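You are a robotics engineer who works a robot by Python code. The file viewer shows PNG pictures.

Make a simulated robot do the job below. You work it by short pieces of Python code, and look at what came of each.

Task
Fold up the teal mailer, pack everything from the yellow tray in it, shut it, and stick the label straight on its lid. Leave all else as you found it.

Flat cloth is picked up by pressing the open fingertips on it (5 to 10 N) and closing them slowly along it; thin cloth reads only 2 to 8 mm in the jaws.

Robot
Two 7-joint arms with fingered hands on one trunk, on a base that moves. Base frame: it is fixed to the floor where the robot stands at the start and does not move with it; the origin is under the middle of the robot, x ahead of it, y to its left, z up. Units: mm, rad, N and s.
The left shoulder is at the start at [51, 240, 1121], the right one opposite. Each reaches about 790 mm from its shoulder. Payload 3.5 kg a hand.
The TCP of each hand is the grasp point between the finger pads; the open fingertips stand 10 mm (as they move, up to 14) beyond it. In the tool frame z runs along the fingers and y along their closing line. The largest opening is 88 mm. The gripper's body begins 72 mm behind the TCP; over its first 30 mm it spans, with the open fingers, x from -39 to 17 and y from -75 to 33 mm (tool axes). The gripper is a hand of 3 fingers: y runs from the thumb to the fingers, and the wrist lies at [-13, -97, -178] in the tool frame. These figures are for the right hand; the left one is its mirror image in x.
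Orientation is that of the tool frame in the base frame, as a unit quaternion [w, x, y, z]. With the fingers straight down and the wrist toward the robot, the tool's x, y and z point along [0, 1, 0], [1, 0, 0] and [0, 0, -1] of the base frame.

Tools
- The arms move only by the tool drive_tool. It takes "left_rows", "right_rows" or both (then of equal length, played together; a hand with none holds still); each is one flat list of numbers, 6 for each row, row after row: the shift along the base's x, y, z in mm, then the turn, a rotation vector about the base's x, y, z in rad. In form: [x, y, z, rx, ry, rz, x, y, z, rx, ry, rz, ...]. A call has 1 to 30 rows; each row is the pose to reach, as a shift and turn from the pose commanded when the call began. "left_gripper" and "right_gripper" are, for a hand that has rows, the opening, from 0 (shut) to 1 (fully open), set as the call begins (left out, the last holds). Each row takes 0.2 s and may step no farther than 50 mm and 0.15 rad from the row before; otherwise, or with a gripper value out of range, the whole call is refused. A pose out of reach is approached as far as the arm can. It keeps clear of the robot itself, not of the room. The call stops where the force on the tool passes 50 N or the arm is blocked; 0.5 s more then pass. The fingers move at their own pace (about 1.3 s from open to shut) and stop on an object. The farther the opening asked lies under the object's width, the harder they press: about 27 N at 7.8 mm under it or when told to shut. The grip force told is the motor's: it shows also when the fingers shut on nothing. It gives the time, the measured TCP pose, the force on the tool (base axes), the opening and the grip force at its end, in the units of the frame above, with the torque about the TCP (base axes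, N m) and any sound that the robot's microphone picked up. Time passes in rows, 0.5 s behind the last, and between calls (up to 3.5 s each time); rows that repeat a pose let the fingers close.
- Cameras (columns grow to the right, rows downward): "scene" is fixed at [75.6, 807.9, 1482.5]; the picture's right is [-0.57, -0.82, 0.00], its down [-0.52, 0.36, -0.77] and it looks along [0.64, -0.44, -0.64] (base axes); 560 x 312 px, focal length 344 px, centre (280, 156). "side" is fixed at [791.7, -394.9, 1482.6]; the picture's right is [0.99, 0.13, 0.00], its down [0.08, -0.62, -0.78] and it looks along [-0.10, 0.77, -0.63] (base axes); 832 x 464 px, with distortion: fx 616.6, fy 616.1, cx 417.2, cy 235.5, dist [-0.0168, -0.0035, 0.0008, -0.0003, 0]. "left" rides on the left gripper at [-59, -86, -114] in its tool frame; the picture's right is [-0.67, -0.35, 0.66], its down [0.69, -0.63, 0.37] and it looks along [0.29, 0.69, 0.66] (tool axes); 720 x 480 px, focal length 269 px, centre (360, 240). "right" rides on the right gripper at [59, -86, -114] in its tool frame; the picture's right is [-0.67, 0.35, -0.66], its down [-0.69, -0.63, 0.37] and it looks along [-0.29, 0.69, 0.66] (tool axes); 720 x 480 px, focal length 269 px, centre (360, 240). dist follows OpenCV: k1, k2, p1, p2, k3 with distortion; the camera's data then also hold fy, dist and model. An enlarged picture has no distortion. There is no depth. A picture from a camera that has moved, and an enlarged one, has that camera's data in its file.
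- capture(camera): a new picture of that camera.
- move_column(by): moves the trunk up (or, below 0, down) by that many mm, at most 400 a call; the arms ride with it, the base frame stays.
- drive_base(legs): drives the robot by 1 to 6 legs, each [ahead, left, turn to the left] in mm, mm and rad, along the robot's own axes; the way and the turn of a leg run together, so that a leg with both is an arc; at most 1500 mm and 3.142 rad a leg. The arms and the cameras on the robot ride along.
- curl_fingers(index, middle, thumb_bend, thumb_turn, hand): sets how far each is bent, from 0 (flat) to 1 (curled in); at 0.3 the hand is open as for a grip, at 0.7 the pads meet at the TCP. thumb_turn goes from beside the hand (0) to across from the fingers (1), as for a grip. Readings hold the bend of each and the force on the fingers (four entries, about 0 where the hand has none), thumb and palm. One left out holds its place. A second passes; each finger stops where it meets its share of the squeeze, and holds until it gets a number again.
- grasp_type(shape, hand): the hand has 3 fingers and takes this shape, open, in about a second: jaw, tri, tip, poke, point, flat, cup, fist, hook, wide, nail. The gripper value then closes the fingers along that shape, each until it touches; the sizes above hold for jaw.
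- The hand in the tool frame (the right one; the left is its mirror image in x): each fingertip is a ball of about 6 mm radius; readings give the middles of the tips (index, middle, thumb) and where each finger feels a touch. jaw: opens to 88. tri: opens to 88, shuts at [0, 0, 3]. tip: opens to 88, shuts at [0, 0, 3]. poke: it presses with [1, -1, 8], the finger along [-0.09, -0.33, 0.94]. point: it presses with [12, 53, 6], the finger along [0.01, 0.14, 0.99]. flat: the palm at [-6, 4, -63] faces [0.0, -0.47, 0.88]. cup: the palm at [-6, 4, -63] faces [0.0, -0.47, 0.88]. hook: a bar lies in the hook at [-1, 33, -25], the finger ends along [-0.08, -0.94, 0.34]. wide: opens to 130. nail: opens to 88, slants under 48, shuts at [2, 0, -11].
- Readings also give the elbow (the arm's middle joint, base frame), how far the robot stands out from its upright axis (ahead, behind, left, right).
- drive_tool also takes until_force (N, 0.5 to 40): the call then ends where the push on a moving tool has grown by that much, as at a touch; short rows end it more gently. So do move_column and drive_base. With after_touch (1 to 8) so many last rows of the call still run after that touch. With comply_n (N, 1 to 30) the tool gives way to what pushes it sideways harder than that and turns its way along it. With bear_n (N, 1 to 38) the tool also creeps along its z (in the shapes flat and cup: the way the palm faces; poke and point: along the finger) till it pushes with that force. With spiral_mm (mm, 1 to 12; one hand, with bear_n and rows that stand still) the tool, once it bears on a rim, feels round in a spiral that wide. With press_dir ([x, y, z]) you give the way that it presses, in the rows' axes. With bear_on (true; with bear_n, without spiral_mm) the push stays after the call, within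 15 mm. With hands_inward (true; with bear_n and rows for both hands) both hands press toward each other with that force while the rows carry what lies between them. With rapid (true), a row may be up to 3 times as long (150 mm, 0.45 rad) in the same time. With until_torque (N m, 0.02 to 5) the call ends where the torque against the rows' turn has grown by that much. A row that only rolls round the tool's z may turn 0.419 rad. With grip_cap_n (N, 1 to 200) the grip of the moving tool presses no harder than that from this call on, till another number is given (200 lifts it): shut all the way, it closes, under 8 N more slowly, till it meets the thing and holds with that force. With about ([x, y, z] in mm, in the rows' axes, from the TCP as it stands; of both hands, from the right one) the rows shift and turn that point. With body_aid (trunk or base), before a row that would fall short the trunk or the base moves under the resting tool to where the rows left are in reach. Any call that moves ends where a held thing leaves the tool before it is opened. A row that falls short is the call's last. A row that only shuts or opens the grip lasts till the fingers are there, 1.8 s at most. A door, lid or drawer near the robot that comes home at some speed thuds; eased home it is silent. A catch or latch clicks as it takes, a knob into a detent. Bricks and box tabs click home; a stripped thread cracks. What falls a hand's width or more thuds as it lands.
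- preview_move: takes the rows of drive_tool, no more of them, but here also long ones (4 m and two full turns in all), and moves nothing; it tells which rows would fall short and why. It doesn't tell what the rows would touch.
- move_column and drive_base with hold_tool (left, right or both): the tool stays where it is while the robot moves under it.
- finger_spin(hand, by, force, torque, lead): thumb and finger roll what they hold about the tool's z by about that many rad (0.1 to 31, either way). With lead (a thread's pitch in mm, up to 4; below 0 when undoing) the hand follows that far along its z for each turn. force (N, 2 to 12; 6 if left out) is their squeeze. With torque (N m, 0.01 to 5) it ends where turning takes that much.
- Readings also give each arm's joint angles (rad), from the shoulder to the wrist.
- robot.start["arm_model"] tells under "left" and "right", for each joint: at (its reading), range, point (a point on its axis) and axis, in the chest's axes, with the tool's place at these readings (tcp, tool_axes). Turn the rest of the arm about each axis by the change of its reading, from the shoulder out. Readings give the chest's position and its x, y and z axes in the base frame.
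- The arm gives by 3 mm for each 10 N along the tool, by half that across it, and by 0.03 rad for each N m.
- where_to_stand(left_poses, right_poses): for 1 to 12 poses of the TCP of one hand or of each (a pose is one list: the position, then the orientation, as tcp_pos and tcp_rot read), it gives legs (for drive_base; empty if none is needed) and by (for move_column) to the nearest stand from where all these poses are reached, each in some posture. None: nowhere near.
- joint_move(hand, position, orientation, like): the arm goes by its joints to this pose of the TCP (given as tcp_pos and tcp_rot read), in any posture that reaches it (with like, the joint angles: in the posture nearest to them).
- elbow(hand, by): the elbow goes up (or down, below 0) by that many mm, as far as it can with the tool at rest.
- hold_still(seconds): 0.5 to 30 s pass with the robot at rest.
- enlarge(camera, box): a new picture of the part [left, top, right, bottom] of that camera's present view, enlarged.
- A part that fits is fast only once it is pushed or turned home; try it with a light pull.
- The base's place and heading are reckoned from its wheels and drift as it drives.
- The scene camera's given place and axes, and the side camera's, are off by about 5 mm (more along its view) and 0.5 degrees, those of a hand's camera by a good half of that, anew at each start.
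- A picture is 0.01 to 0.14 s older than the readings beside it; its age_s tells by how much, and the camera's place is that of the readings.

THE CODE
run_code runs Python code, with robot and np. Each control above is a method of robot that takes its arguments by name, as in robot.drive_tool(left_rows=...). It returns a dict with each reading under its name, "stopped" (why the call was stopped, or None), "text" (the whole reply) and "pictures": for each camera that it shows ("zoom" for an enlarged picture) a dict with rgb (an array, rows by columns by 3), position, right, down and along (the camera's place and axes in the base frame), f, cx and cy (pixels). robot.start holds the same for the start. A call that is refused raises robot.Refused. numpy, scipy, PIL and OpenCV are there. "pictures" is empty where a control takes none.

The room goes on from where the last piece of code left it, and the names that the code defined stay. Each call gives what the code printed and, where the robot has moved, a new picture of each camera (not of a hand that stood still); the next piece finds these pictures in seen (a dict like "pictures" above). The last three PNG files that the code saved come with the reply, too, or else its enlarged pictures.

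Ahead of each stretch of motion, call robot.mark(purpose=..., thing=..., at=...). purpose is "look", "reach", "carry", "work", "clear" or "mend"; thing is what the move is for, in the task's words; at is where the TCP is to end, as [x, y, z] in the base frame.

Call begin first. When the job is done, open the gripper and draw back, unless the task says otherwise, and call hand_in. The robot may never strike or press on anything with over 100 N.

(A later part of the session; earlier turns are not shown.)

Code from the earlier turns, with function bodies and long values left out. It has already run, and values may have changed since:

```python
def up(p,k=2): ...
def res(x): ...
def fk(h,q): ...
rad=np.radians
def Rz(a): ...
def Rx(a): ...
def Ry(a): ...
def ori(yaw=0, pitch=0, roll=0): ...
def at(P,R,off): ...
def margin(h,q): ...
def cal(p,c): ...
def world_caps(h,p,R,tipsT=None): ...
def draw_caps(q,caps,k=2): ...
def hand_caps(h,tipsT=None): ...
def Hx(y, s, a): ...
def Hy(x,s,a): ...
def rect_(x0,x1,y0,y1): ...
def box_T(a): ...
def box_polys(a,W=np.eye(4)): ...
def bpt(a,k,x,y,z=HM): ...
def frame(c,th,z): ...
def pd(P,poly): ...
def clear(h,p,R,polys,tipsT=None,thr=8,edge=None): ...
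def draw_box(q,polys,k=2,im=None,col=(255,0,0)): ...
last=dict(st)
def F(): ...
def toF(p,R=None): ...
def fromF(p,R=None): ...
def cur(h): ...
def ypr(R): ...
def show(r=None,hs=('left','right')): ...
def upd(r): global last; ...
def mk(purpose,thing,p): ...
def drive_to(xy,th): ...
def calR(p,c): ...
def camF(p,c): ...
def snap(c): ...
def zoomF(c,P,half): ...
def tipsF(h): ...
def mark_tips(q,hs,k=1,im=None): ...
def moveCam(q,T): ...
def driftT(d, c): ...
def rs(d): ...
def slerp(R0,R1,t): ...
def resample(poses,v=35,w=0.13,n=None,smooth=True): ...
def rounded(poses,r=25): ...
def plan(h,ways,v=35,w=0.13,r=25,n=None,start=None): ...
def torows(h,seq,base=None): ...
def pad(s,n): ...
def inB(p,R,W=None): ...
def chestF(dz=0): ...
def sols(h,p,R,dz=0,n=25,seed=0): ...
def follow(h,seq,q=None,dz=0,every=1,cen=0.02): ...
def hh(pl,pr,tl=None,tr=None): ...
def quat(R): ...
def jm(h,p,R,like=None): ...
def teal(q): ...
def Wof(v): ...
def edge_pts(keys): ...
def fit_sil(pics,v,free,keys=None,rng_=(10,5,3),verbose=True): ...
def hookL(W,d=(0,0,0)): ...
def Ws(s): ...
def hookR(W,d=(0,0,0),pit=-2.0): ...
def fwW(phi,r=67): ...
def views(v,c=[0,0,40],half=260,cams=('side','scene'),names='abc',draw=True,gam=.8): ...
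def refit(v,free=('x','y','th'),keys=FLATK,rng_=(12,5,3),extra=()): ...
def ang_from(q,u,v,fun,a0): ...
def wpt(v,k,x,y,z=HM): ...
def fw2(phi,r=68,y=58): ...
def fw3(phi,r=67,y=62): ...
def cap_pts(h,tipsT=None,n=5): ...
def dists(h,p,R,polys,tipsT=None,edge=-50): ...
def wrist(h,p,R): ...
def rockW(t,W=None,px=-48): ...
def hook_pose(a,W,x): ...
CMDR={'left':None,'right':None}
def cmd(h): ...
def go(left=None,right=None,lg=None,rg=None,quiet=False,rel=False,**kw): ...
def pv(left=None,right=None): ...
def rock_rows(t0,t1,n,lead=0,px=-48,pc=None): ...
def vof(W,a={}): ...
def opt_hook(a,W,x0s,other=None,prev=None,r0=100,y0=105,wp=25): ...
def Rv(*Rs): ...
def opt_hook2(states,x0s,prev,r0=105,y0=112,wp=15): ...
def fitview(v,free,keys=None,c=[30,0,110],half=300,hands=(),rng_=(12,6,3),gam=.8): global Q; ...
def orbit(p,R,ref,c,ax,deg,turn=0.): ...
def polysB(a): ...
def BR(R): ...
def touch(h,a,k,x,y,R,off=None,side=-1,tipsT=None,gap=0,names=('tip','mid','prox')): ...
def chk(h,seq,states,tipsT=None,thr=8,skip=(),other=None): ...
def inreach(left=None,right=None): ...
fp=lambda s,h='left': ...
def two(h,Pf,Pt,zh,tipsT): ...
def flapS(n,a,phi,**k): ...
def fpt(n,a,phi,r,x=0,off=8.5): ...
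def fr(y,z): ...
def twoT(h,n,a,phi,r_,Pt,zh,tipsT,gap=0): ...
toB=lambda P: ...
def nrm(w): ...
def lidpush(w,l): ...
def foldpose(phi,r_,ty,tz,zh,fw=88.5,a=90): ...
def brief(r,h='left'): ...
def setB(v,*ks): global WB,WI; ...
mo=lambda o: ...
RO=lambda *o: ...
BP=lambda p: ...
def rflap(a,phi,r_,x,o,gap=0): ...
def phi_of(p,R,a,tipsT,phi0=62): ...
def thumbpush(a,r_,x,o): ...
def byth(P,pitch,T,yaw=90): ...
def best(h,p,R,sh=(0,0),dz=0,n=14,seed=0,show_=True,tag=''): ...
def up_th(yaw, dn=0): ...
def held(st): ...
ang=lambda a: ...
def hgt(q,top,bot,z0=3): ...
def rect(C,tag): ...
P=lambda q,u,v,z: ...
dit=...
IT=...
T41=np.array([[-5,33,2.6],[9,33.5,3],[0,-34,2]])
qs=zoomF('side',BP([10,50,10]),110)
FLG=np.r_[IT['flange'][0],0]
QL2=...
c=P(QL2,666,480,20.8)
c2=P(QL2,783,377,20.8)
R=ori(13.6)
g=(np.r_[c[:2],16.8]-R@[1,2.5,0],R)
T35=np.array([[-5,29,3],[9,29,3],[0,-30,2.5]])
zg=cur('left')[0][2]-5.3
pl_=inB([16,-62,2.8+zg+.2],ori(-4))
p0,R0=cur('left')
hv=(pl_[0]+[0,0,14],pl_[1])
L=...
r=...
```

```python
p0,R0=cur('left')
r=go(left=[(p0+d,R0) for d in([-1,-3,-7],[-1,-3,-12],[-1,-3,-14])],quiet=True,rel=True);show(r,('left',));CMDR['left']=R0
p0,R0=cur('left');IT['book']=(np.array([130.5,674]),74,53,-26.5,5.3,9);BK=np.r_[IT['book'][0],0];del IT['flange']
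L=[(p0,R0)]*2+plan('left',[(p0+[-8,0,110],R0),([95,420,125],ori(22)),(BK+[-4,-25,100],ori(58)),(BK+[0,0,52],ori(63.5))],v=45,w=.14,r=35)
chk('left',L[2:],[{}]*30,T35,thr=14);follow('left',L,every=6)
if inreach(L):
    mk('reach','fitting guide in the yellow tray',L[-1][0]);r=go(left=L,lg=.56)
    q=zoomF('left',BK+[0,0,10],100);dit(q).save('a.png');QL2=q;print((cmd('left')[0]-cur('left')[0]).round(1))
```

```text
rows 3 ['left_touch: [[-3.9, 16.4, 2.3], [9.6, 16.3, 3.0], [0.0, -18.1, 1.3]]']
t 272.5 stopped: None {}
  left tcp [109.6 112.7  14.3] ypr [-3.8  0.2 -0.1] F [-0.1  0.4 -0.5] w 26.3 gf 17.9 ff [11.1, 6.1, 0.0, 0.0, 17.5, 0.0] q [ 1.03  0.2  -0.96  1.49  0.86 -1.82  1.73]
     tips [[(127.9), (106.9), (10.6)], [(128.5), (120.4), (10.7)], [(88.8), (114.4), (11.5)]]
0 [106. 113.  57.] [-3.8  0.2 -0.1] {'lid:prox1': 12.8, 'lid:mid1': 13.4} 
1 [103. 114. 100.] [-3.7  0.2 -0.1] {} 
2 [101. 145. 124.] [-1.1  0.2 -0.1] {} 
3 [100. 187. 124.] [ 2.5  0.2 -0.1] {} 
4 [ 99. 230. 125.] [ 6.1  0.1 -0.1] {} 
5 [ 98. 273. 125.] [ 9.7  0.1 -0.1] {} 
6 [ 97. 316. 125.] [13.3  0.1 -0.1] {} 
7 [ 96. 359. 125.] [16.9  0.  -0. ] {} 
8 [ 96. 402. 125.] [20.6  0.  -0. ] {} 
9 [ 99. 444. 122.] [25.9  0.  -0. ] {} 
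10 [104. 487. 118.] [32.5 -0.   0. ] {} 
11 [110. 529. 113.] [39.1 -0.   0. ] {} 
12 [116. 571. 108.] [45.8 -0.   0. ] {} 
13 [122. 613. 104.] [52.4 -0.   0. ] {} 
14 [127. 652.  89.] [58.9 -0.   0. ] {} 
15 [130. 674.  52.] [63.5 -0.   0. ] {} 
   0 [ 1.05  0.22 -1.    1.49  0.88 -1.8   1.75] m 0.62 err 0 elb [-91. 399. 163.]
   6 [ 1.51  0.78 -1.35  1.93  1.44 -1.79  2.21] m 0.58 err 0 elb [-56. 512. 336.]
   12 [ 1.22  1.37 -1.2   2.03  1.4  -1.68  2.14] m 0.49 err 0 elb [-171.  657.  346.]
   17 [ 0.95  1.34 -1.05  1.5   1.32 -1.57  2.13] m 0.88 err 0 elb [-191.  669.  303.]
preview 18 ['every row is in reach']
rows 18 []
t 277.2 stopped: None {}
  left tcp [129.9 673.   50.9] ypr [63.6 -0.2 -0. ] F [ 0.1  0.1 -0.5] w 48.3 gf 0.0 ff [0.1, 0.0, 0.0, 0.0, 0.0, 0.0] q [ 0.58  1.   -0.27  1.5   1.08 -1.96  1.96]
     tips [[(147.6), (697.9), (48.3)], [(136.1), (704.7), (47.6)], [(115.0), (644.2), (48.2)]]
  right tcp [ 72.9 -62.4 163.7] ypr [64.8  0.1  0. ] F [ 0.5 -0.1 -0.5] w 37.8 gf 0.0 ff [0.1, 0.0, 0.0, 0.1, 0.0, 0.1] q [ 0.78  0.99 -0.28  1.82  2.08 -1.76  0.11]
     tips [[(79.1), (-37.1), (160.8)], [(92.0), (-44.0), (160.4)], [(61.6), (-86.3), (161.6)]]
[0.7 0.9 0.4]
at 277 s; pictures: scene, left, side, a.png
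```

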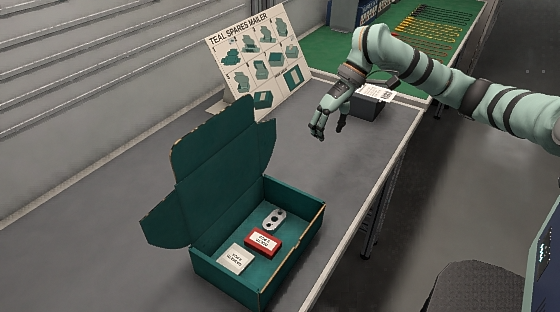

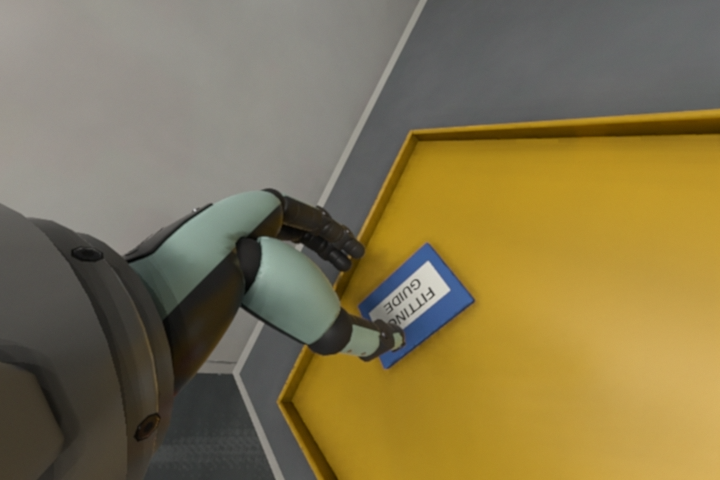

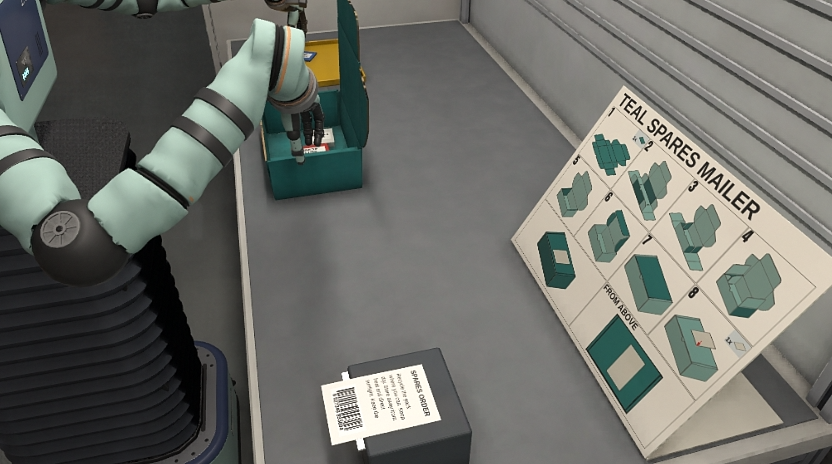

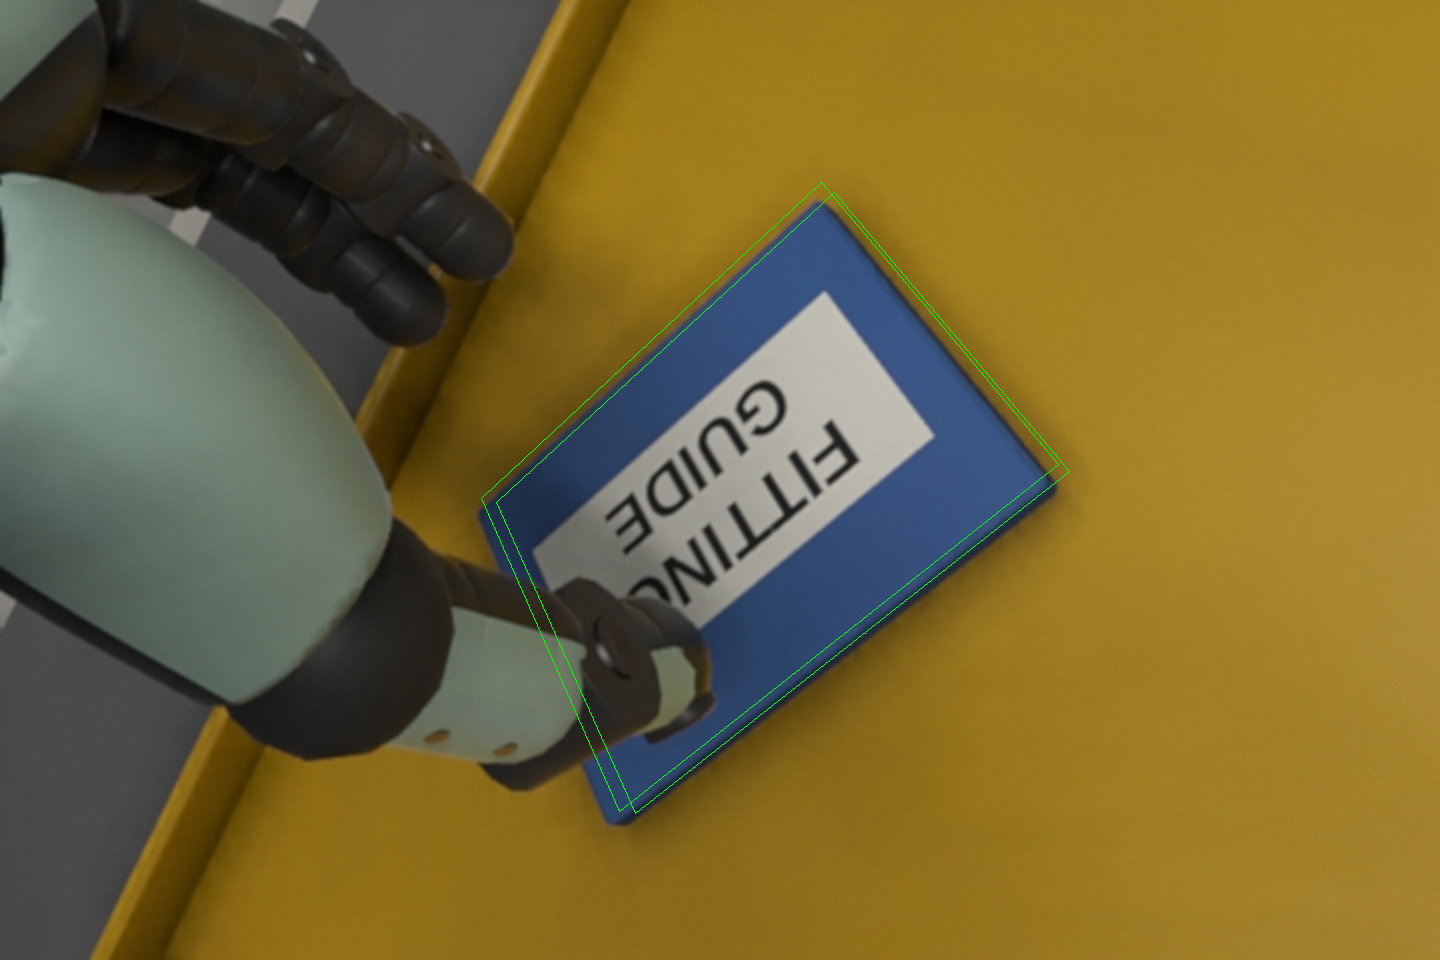

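```python
C=[P(QL2,u,v,9) for u,v in[(820,201),(1050,480),(610,822),(479,514)]];rect(C,'book')
BK=np.mean(C,0)*[1,1,0];IT['book']=(BK[:2],74,53,-26.5,5.3,9)
mk('reach','fitting guide in the yellow tray',BK+[0,0,15])
r=upd(robot.grasp_type(shape='nail',hand='left'));show(r,('left',));brief(r)
R=ori(63.5);g=(BK+[0,0,25]-R@[-1,0,0],R)
r=go(left=plan('left',[g],n=3),quiet=True,rel=True,lg=.70);CMDR['left']=R;show(r,('left',));brief(r)
q=zoomF('left',BK+[0,0,10],70);dit(q).save('a.png');QL2=q
```

```text
book [[172.8, 680.1], [149.7, 633.9], [83.7, 667.4], [106.9, 713.2]] len [51.7, 74.0, 51.3, 73.7] dir [-116.6, 153.1, 63.1, -26.6] c [128.3 673.7   9. ]
t 278.1 stopped: None {}
  left tcp [129.9 673.2  51. ] ypr [63.6 -0.2 -0. ] F [-0.1  0.  -0.1] w 83.2 gf 0.0 ff [0.1, 0.0, 0.1, 0.1, 0.1, 0.0] q [ 0.58  1.   -0.27  1.5   1.08 -1.96  1.96]
     tips [[(151.7), (717.1), (48.6)], [(121.8), (674.2), (88.2)], [(108.1), (628.1), (49.9)]]
['left_ft_torque: [-0.01, 0.02, 0.02]', 'left_bend: [0.3, 0.91, 0.34, 0.98]', 'left_fingertips: [[0.0, 49.1, 2.2], [7.7, -2.8, -37.2], [-0.5, -50.0, 1.3]]']
rows 3 []
t 279.8 stopped: None {}
  left tcp [126.7 675.5  24.3] ypr [63.6 -0.2 -0. ] F [0.4 0.  0.1] w 61.6 gf 0.1 ff [0.1, 0.0, 0.1, 0.1, 0.0, 0.1] q [ 0.55  0.98 -0.3   1.48  1.02 -1.88  1.94]
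     tips [[(143.2), (708.6), (25.9)], [(119.2), (676.5), (64.1)], [(109.6), (642.9), (27.0)]]
['left_ft_torque: [-0.02, -0.01, 0.02]', 'left_bend: [0.45, 0.93, 0.38, 1.0]', 'left_fingertips: [[-0.1, 36.9, -1.8], [7.2, -2.6, -39.8], [0.9, -36.9, -2.6]]']
at 280 s; pictures: scene, left, side, a.png
```

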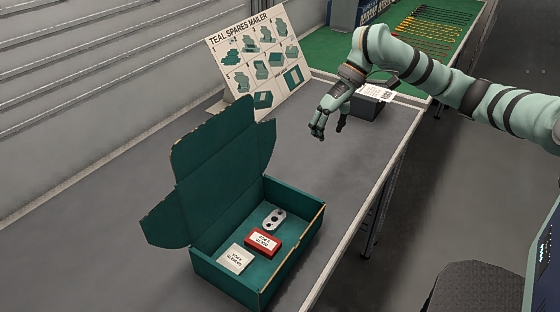

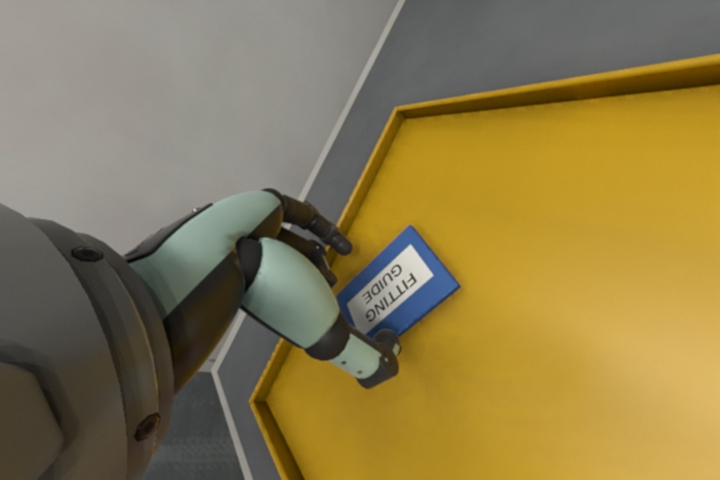

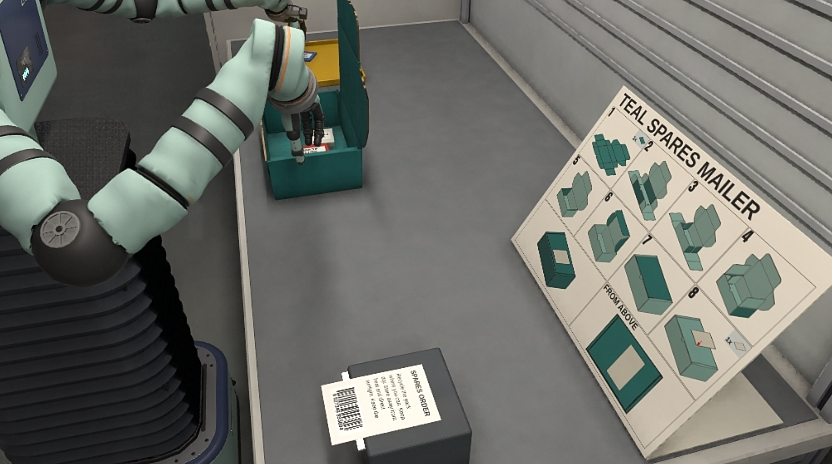

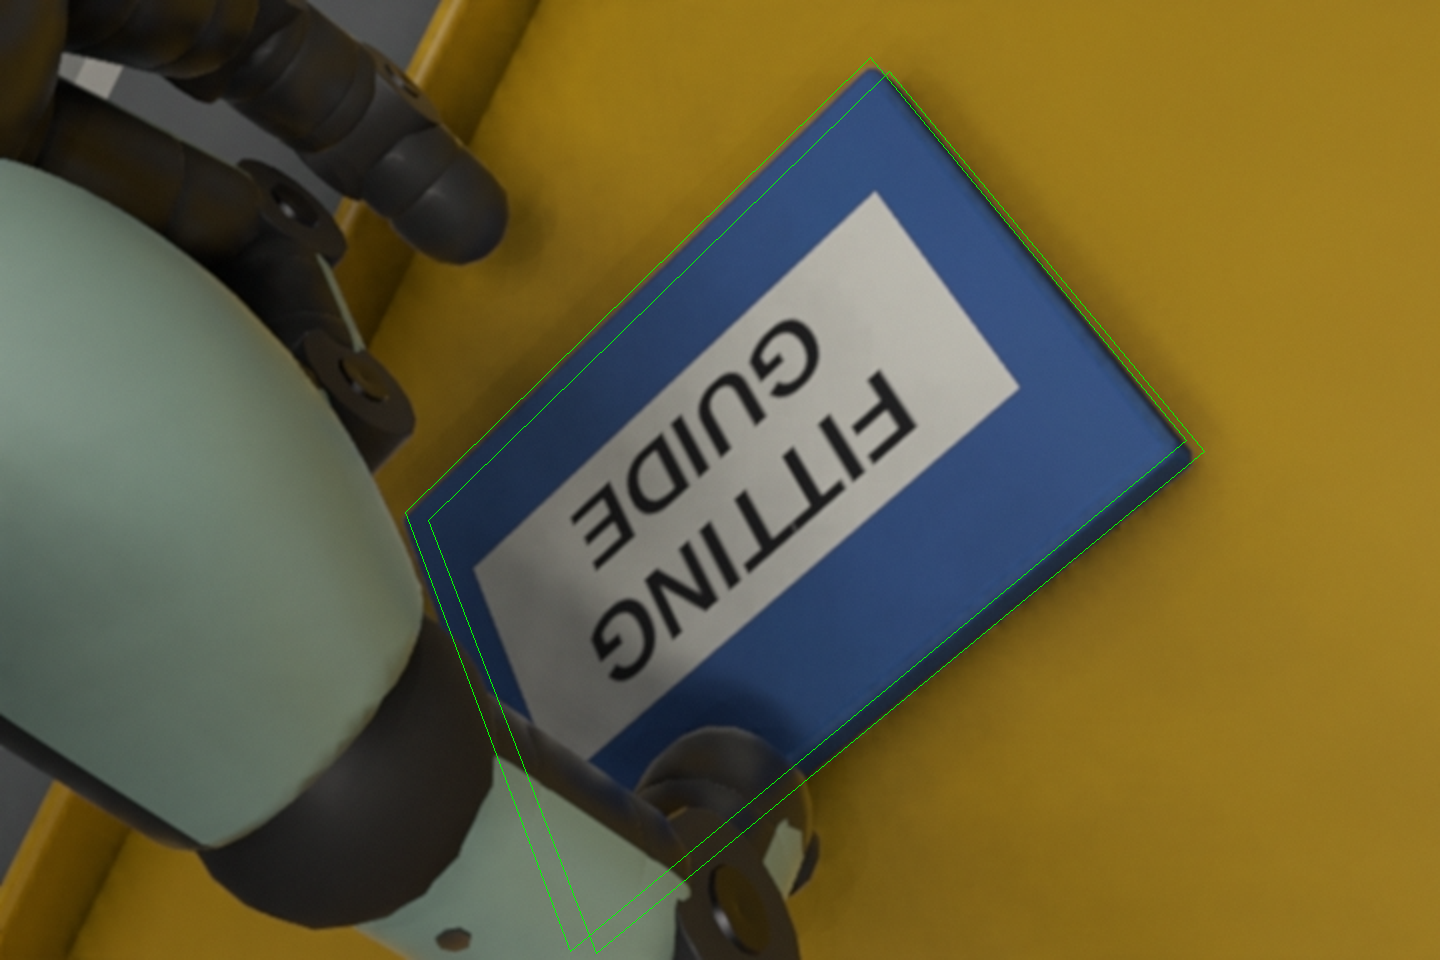

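```python
p0,R0=cur('left')
r=go(left=[(p0+d,R0) for d in([1.5,-1.8,-6],[1.5,-1.8,-11],[1.5,-1.8,-11],[1.5,-1.8,-11])],quiet=True,rel=True,bear_n=3);show(r,('left',));brief(r)
r=upd(robot.drive_tool(left_rows=[0]*6*6,left_gripper=0,grip_cap_n=5,bear_n=3));show(r,('left',));brief(r)
q=zoomF('left',BK+[0,0,10],70);dit(q).save('a.png');QL2=q
up(zoomF('side',BK+[0,0,10],100),2).save('b.png')
```

```text
rows 4 ['left_mean force: [0.06, 0.17, 0.28]', 'left_touch: [[-1.5, 38.7, 5.1], -, -]', 'right_mean force: [-0.11, -0.29, -0.14]']
t 280.9 stopped: None {}
  left tcp [128.6 672.6  10.6] ypr [63.6 -0.2 -0. ] F [-0.8 -0.6  0.7] w 62.0 gf 0.0 ff [1.0, 0.1, 0.0, 0.0, 0.2, 0.0] q [ 0.55  0.96 -0.31  1.45  0.98 -1.84  1.93]
     tips [[(144.8), (705.9), (12.1)], [(121.0), (673.6), (50.4)], [(112.6), (639.2), (13.7)]]
['left_mean force: [0.06, 0.17, 0.28]', 'left_ft_torque: [0.03, 0.01, 0.02]', 'left_bend: [0.44, 0.93, 0.38, 1.0]', 'left_fingertips: [[0.2, 37.0, -1.7], [7.2, -2.6, -39.8], [-0.5, -37.0, -3.0]]', 'left_touch: [[-1.5, 38.7, 5.1], -, -]']
t 284.8 stopped: None {}
  left tcp [128.8 673.1   4.6] ypr [63.6 -0.2 -0. ] F [0.3 0.9 3.2] w 0.0 gf 5.5 ff [0.0, 0.0, 0.0, 0.1, 0.0, 0.0] q [ 0.55  0.96 -0.32  1.44  0.96 -1.82  1.92]
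     tips [[(132.2), (672.9), (15.6)], [(121.2), (673.2), (51.1)], [(127.6), (667.1), (16.6)]]
['left_mean force: [-0.02, 0.09, 1.41]', 'left_ft_torque: [0.03, -0.05, -0.02]', 'left_bend: [0.77, 0.99, 0.53, 1.0]', 'left_fingertips: [[-3.2, 1.3, -11.0], [6.8, -3.4, -46.5], [-1.6, -5.9, -12.0]]']
at 285 s; pictures: scene, left, side, a.png, b.png
```

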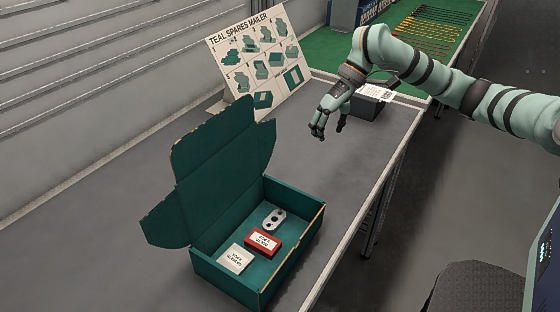

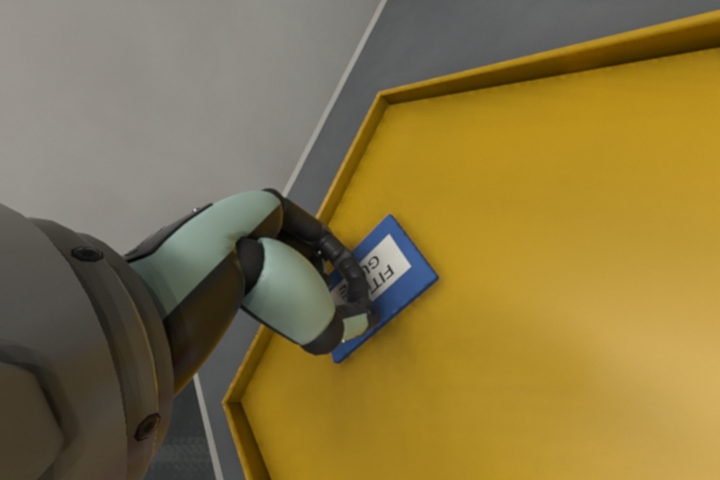

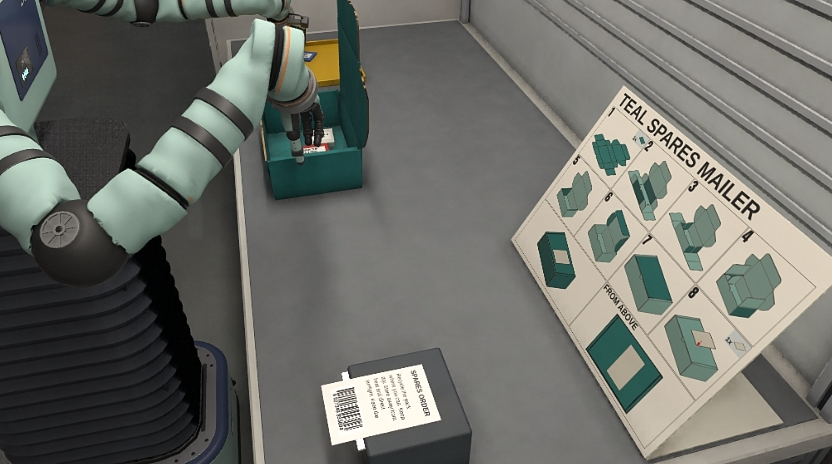

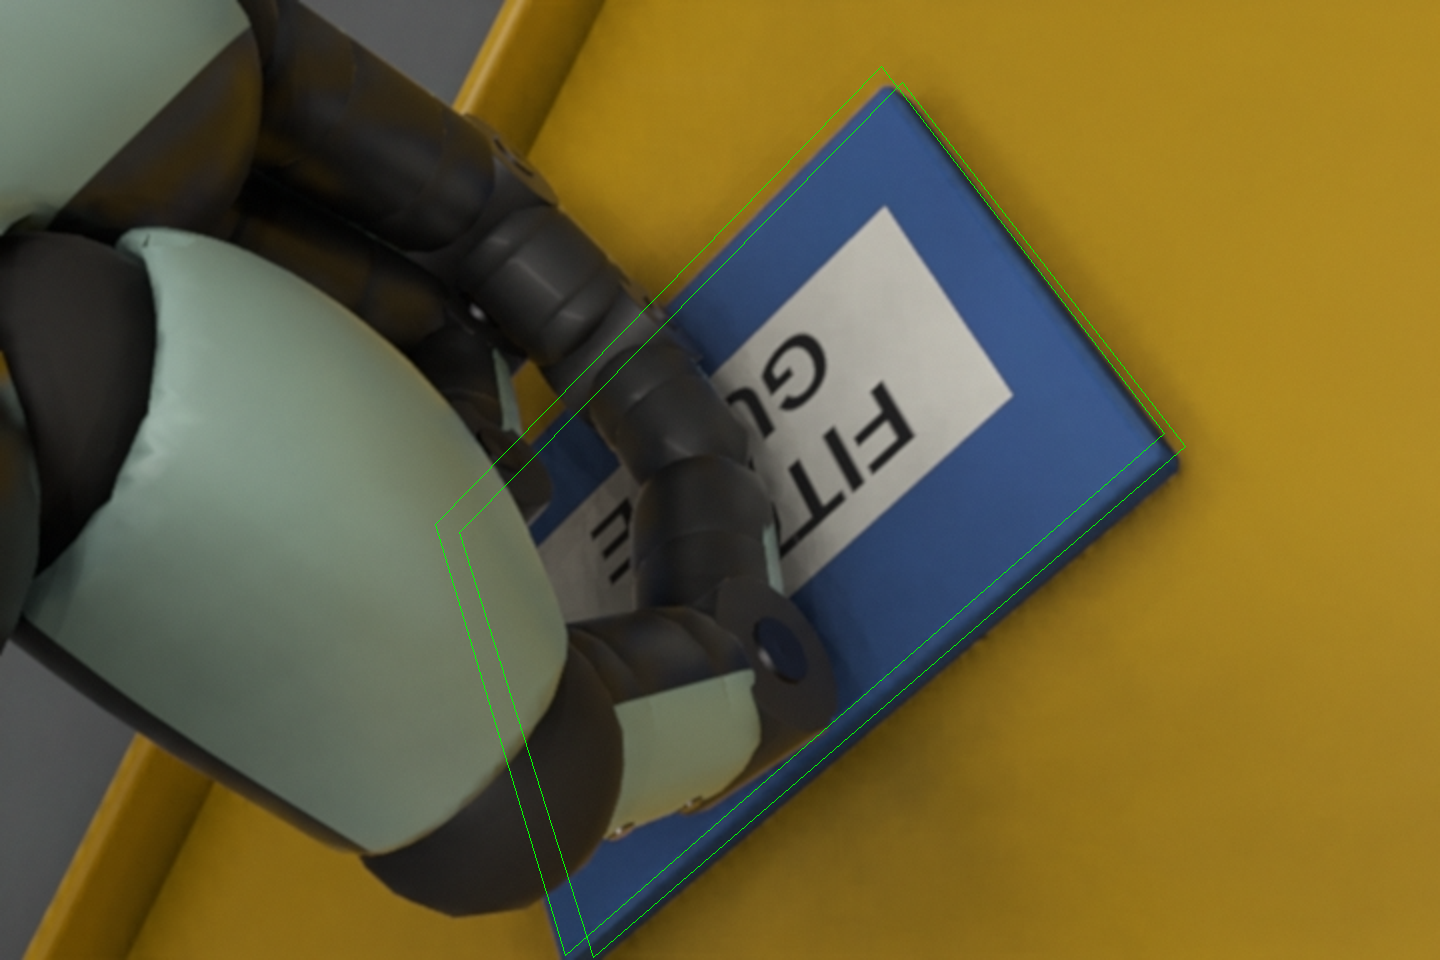

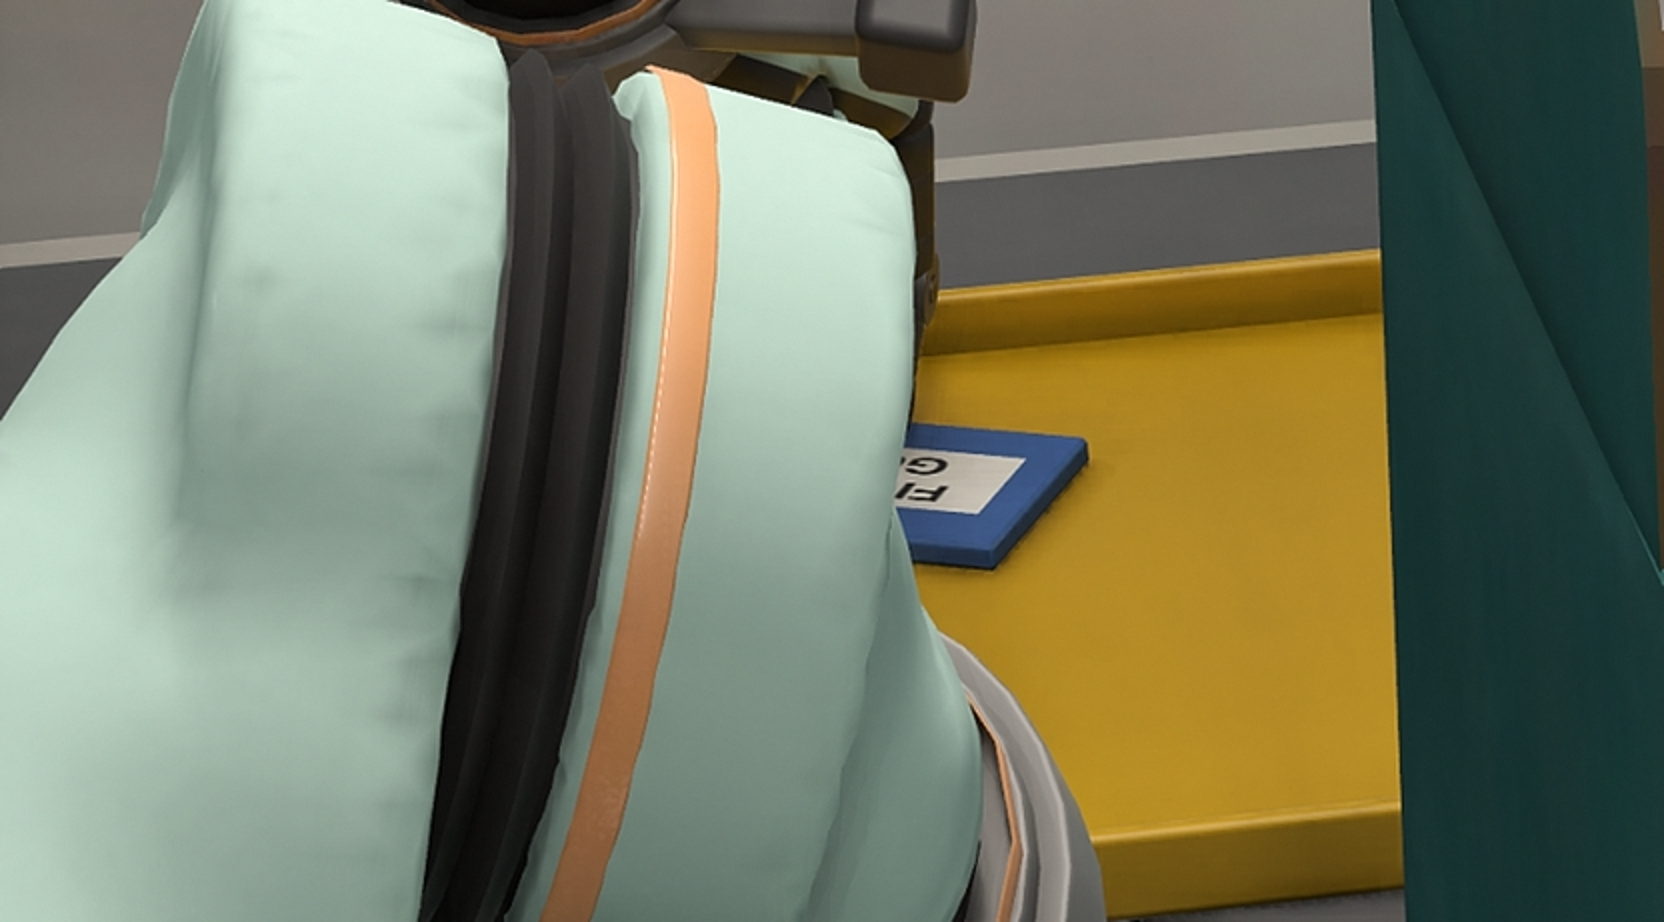

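```python
a,b=P(QL2,888,87,9),P(QL2,1172,457,9);print(a.round(1),b.round(1),np.linalg.norm(a-b),np.degrees(np.arctan2(*(a-b)[1::-1])))
hd=np.degrees(np.arctan2(*(a-b)[1::-1]));BK=((a+b)/2+Rz(rad(hd))@[0,37,0])*[1,1,0];print(BK);IT['book']=(BK[:2],74,51.5,hd-90,5.3,9)
p0,R0=cur('left');R=ori(hd,0.9,0)
mk('mend','fitting guide in the yellow tray',BK+[0,0,8])
L=[(p0+[0,0,9],R0),(BK+[0,0,16],R),(BK+[0,0,16],R),(BK+[0,0,16],R),(BK+[0,0,14],R)]
r=go(left=L,rel=True,lg=.665,quiet=True);show(r,('left',));brief(r)
q=zoomF('left',BK+[0,0,10],70);dit(q).save('a.png');QL2=q
```

```text
[171.3 678.7   9. ] [148.1 632.    9. ] 52.15440908358458 63.591540213330305
[126.5582 671.7931   0.    ]
rows 5 []
t 286.3 stopped: None {}
  left tcp [126.2 670.9  13.1] ypr [63.5  1.   0.1] F [-0.3  0.   0.6] w 58.1 gf 0.1 ff [0.0, 0.1, 0.0, 0.0, 0.0, 0.1] q [ 0.53  0.96 -0.31  1.48  0.97 -1.86  1.95]
     tips [[(141.9), (702.1), (18.6)], [(118.5), (670.4), (53.1)], [(110.7), (637.6), (17.5)]]
['left_ft_torque: [-0.01, 0.03, 0.02]', 'left_bend: [0.47, 0.93, 0.38, 1.0]', 'left_fingertips: [[-0.1, 35.0, -4.9], [6.8, -3.1, -40.1], [-0.9, -36.6, -5.1]]']
at 286 s; pictures: scene, left, side, a.png
```

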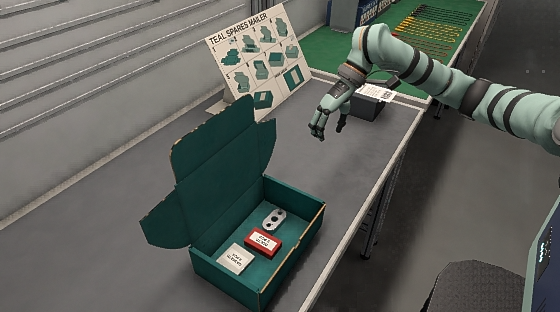

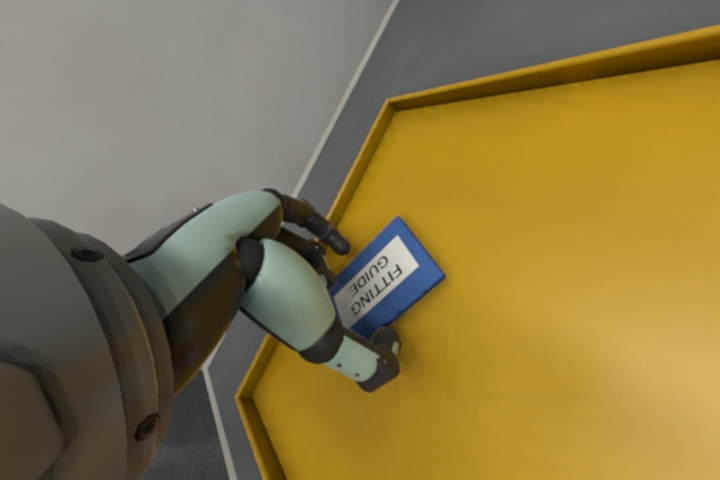

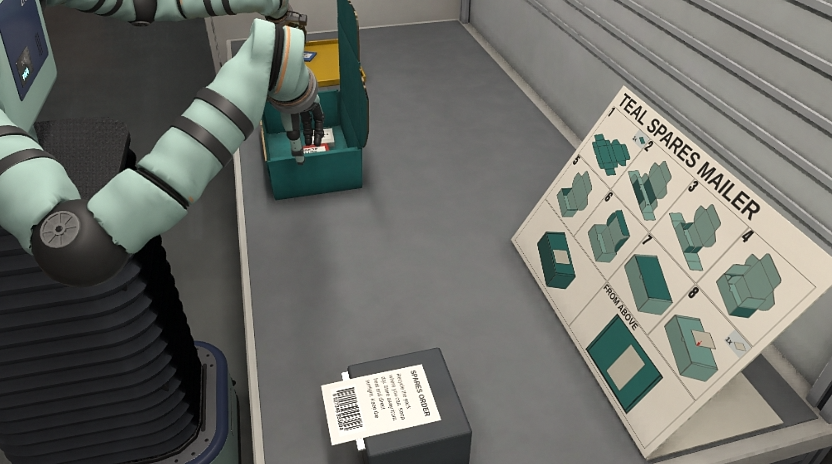

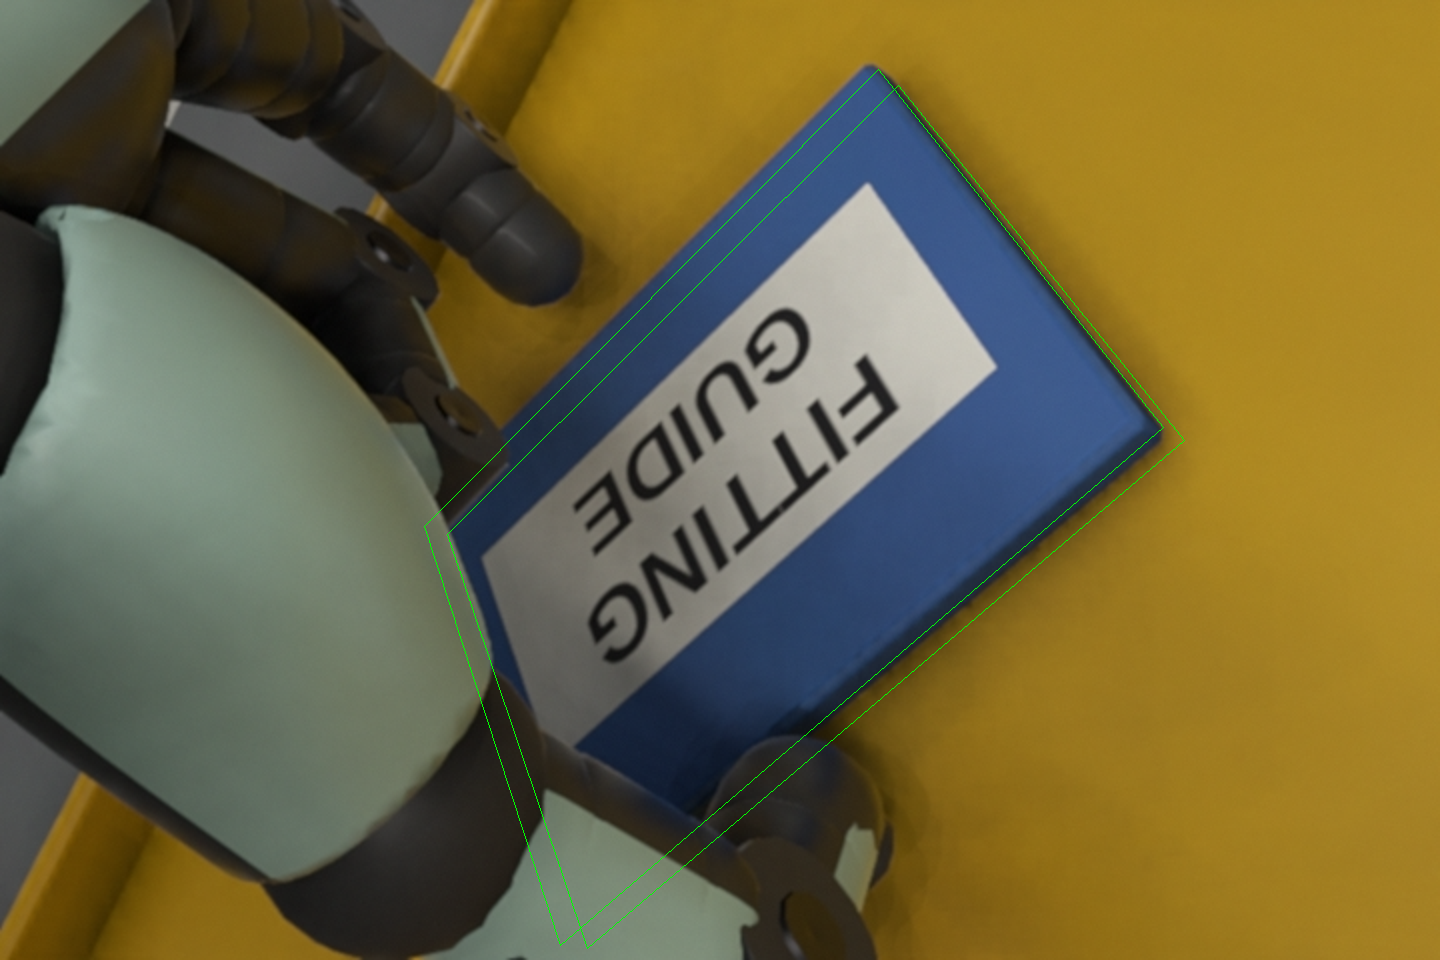

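```python
a,b=P(QL2,870,65,9),P(QL2,1152,418,9);BK=((a+b)/2+Rz(rad(hd))@[0,37,0])*[1,1,0];print(BK,np.linalg.norm(a-b));IT['book']=(BK[:2],74,51.5,hd-90,5.3,9)
p0,R0=cur('left');mid=np.mean([tipsF('left')[0],tipsF('left')[2]],0);d=(BK-mid)*[1,1,0];print(d)
R=ori(hd,0.3,0)
L=[(p0+d+[0,0,-1],R),(p0+d+[0,0,-4],R),(p0+d+[0,0,-6],R)]
r=go(left=L,rel=True,lg=.6,quiet=True);show(r,('left',));brief(r)
q=zoomF('left',BK+[0,0,10],70);dit(q).save('a.png');QL2=q
```

```text
[126.8389 673.1294   0.    ] 51.594770780106096
[ 0.5561  3.272  -0.    ]
rows 3 ['left_touch: [[-0.5, 25.6, -2.8], -, [0.3, -26.4, -3.0]]']
t 287.4 stopped: None {}
  left tcp [126.1 672.8   8.3] ypr [63.5  0.5 -0.1] F [-0.3  0.9  0.2] w 55.6 gf 5.4 ff [0.7, 0.1, 0.1, 0.0, 0.7, 0.0] q [ 0.53  0.96 -0.31  1.46  0.96 -1.83  1.93]
     tips [[(138.7), (698.4), (14.4)], [(118.3), (673.6), (50.8)], [(111.8), (645.4), (14.4)]]
['left_ft_torque: [0.0, 0.02, -0.02]', 'left_bend: [0.53, 0.95, 0.37, 1.0]', 'left_fingertips: [[0.2, 28.6, -5.9], [7.3, -2.4, -42.6], [0.6, -30.8, -6.4]]', 'left_touch: [[-0.5, 25.6, -2.8], -, [0.3, -26.4, -3.0]]']
at 287 s; pictures: scene, left, side, a.png
```

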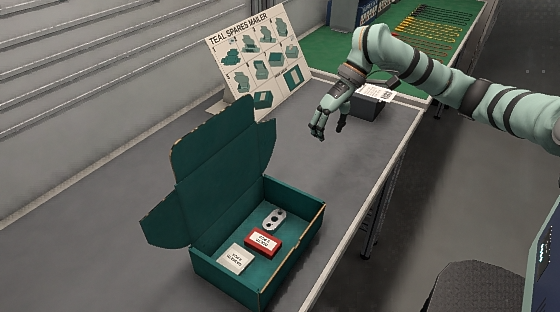

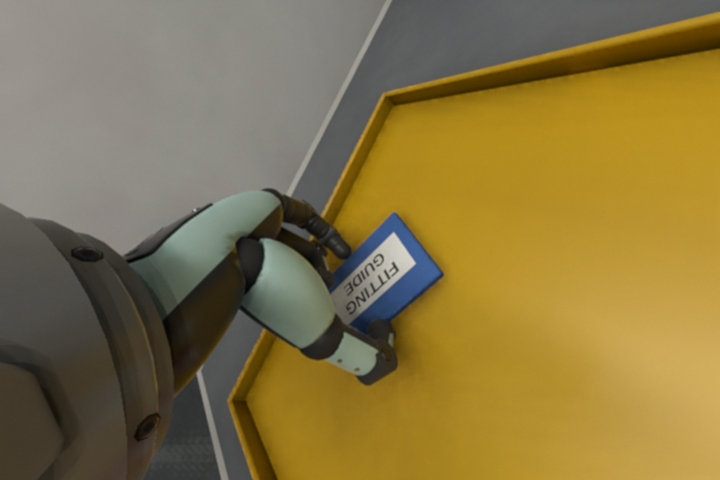

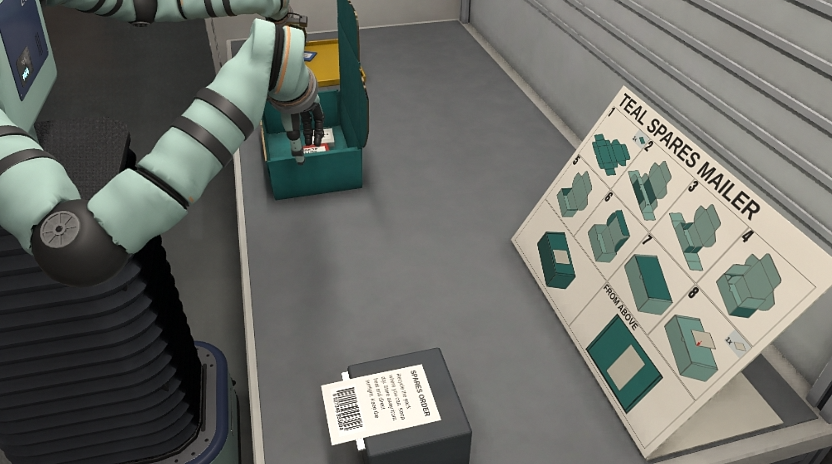

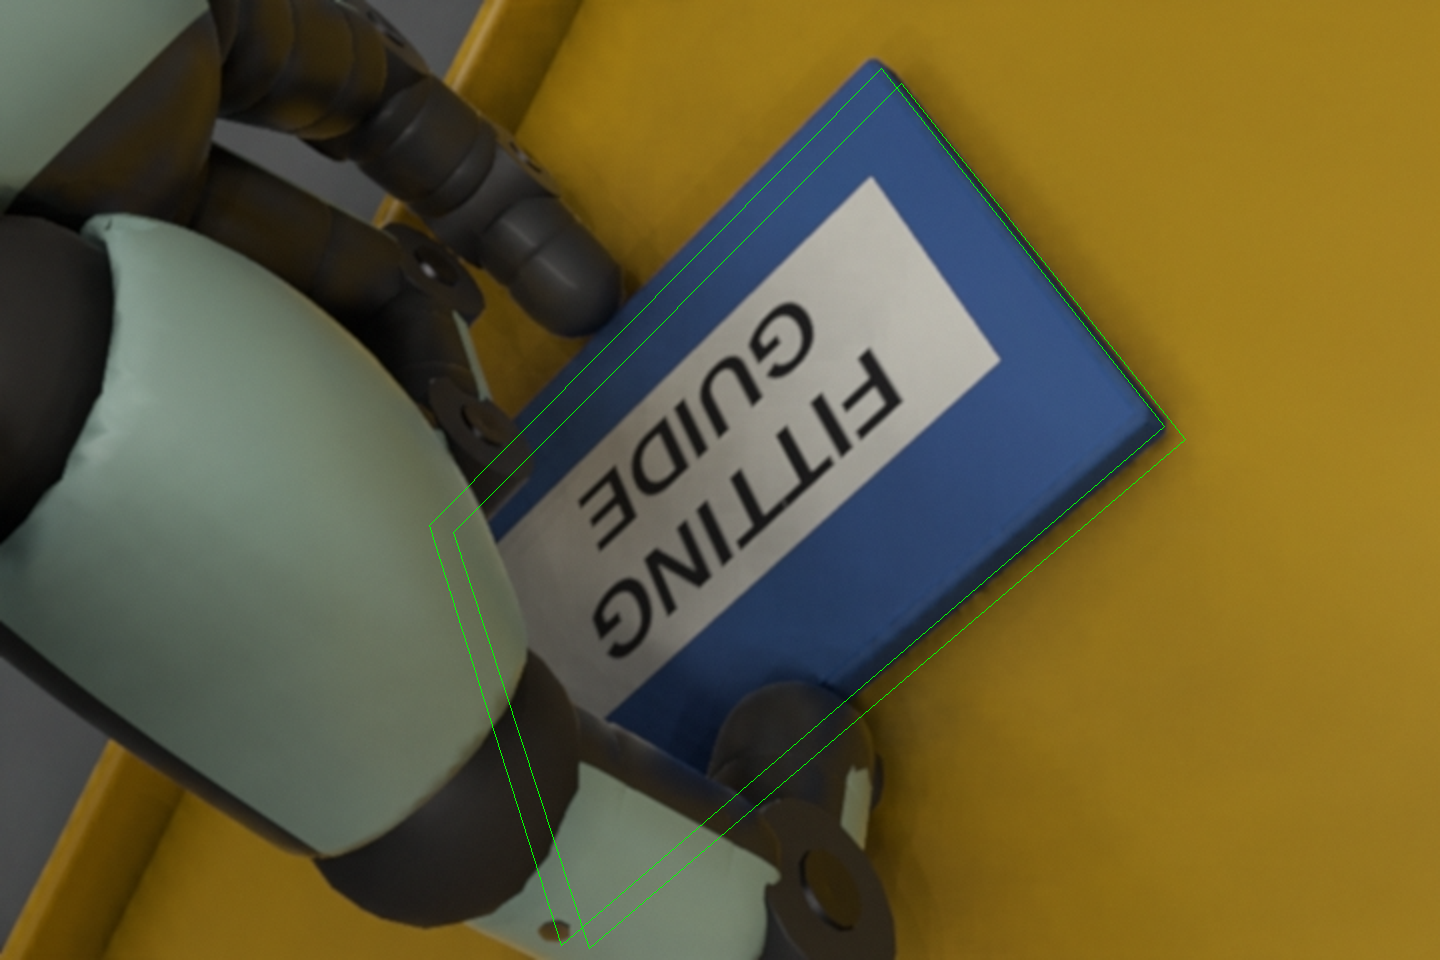

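```python
r=upd(robot.drive_tool(left_rows=[0,0,0,0,0,0]*2+[0,0,-2,0,0,0]*6,left_gripper=.638,bear_n=5));CMDR['left']=None;show(r,('left',));brief(r)
q=zoomF('left',BK+[0,0,10],70);dit(q).save('a.png');QL2=q
```

```text
t 289.2 stopped: None {}
  left tcp [128.  675.6   8.3] ypr [63.4  0.3  0. ] F [0.6 1.3 5.6] w 55.8 gf 0.1 ff [1.2, 0.0, 0.0, 0.0, 5.8, 0.1] q [ 0.54  0.96 -0.31  1.45  0.96 -1.82  1.92]
     tips [[(140.9), (702.8), (14.4)], [(120.9), (675.9), (51.1)], [(113.6), (648.3), (14.5)]]
['left_mean force: [-0.1, 0.48, 6.15]', 'left_ft_torque: [-0.13, 0.06, -0.01]', 'left_bend: [0.53, 0.95, 0.37, 1.0]', 'left_fingertips: [[0.6, 30.2, -5.9], [6.5, -2.6, -42.8], [0.6, -30.8, -6.4]]', 'left_touch: [[0.1, 25.5, -3.3], -, [2.3, -28.7, 0.9]]']
at 289 s; pictures: scene, side, a.png
```

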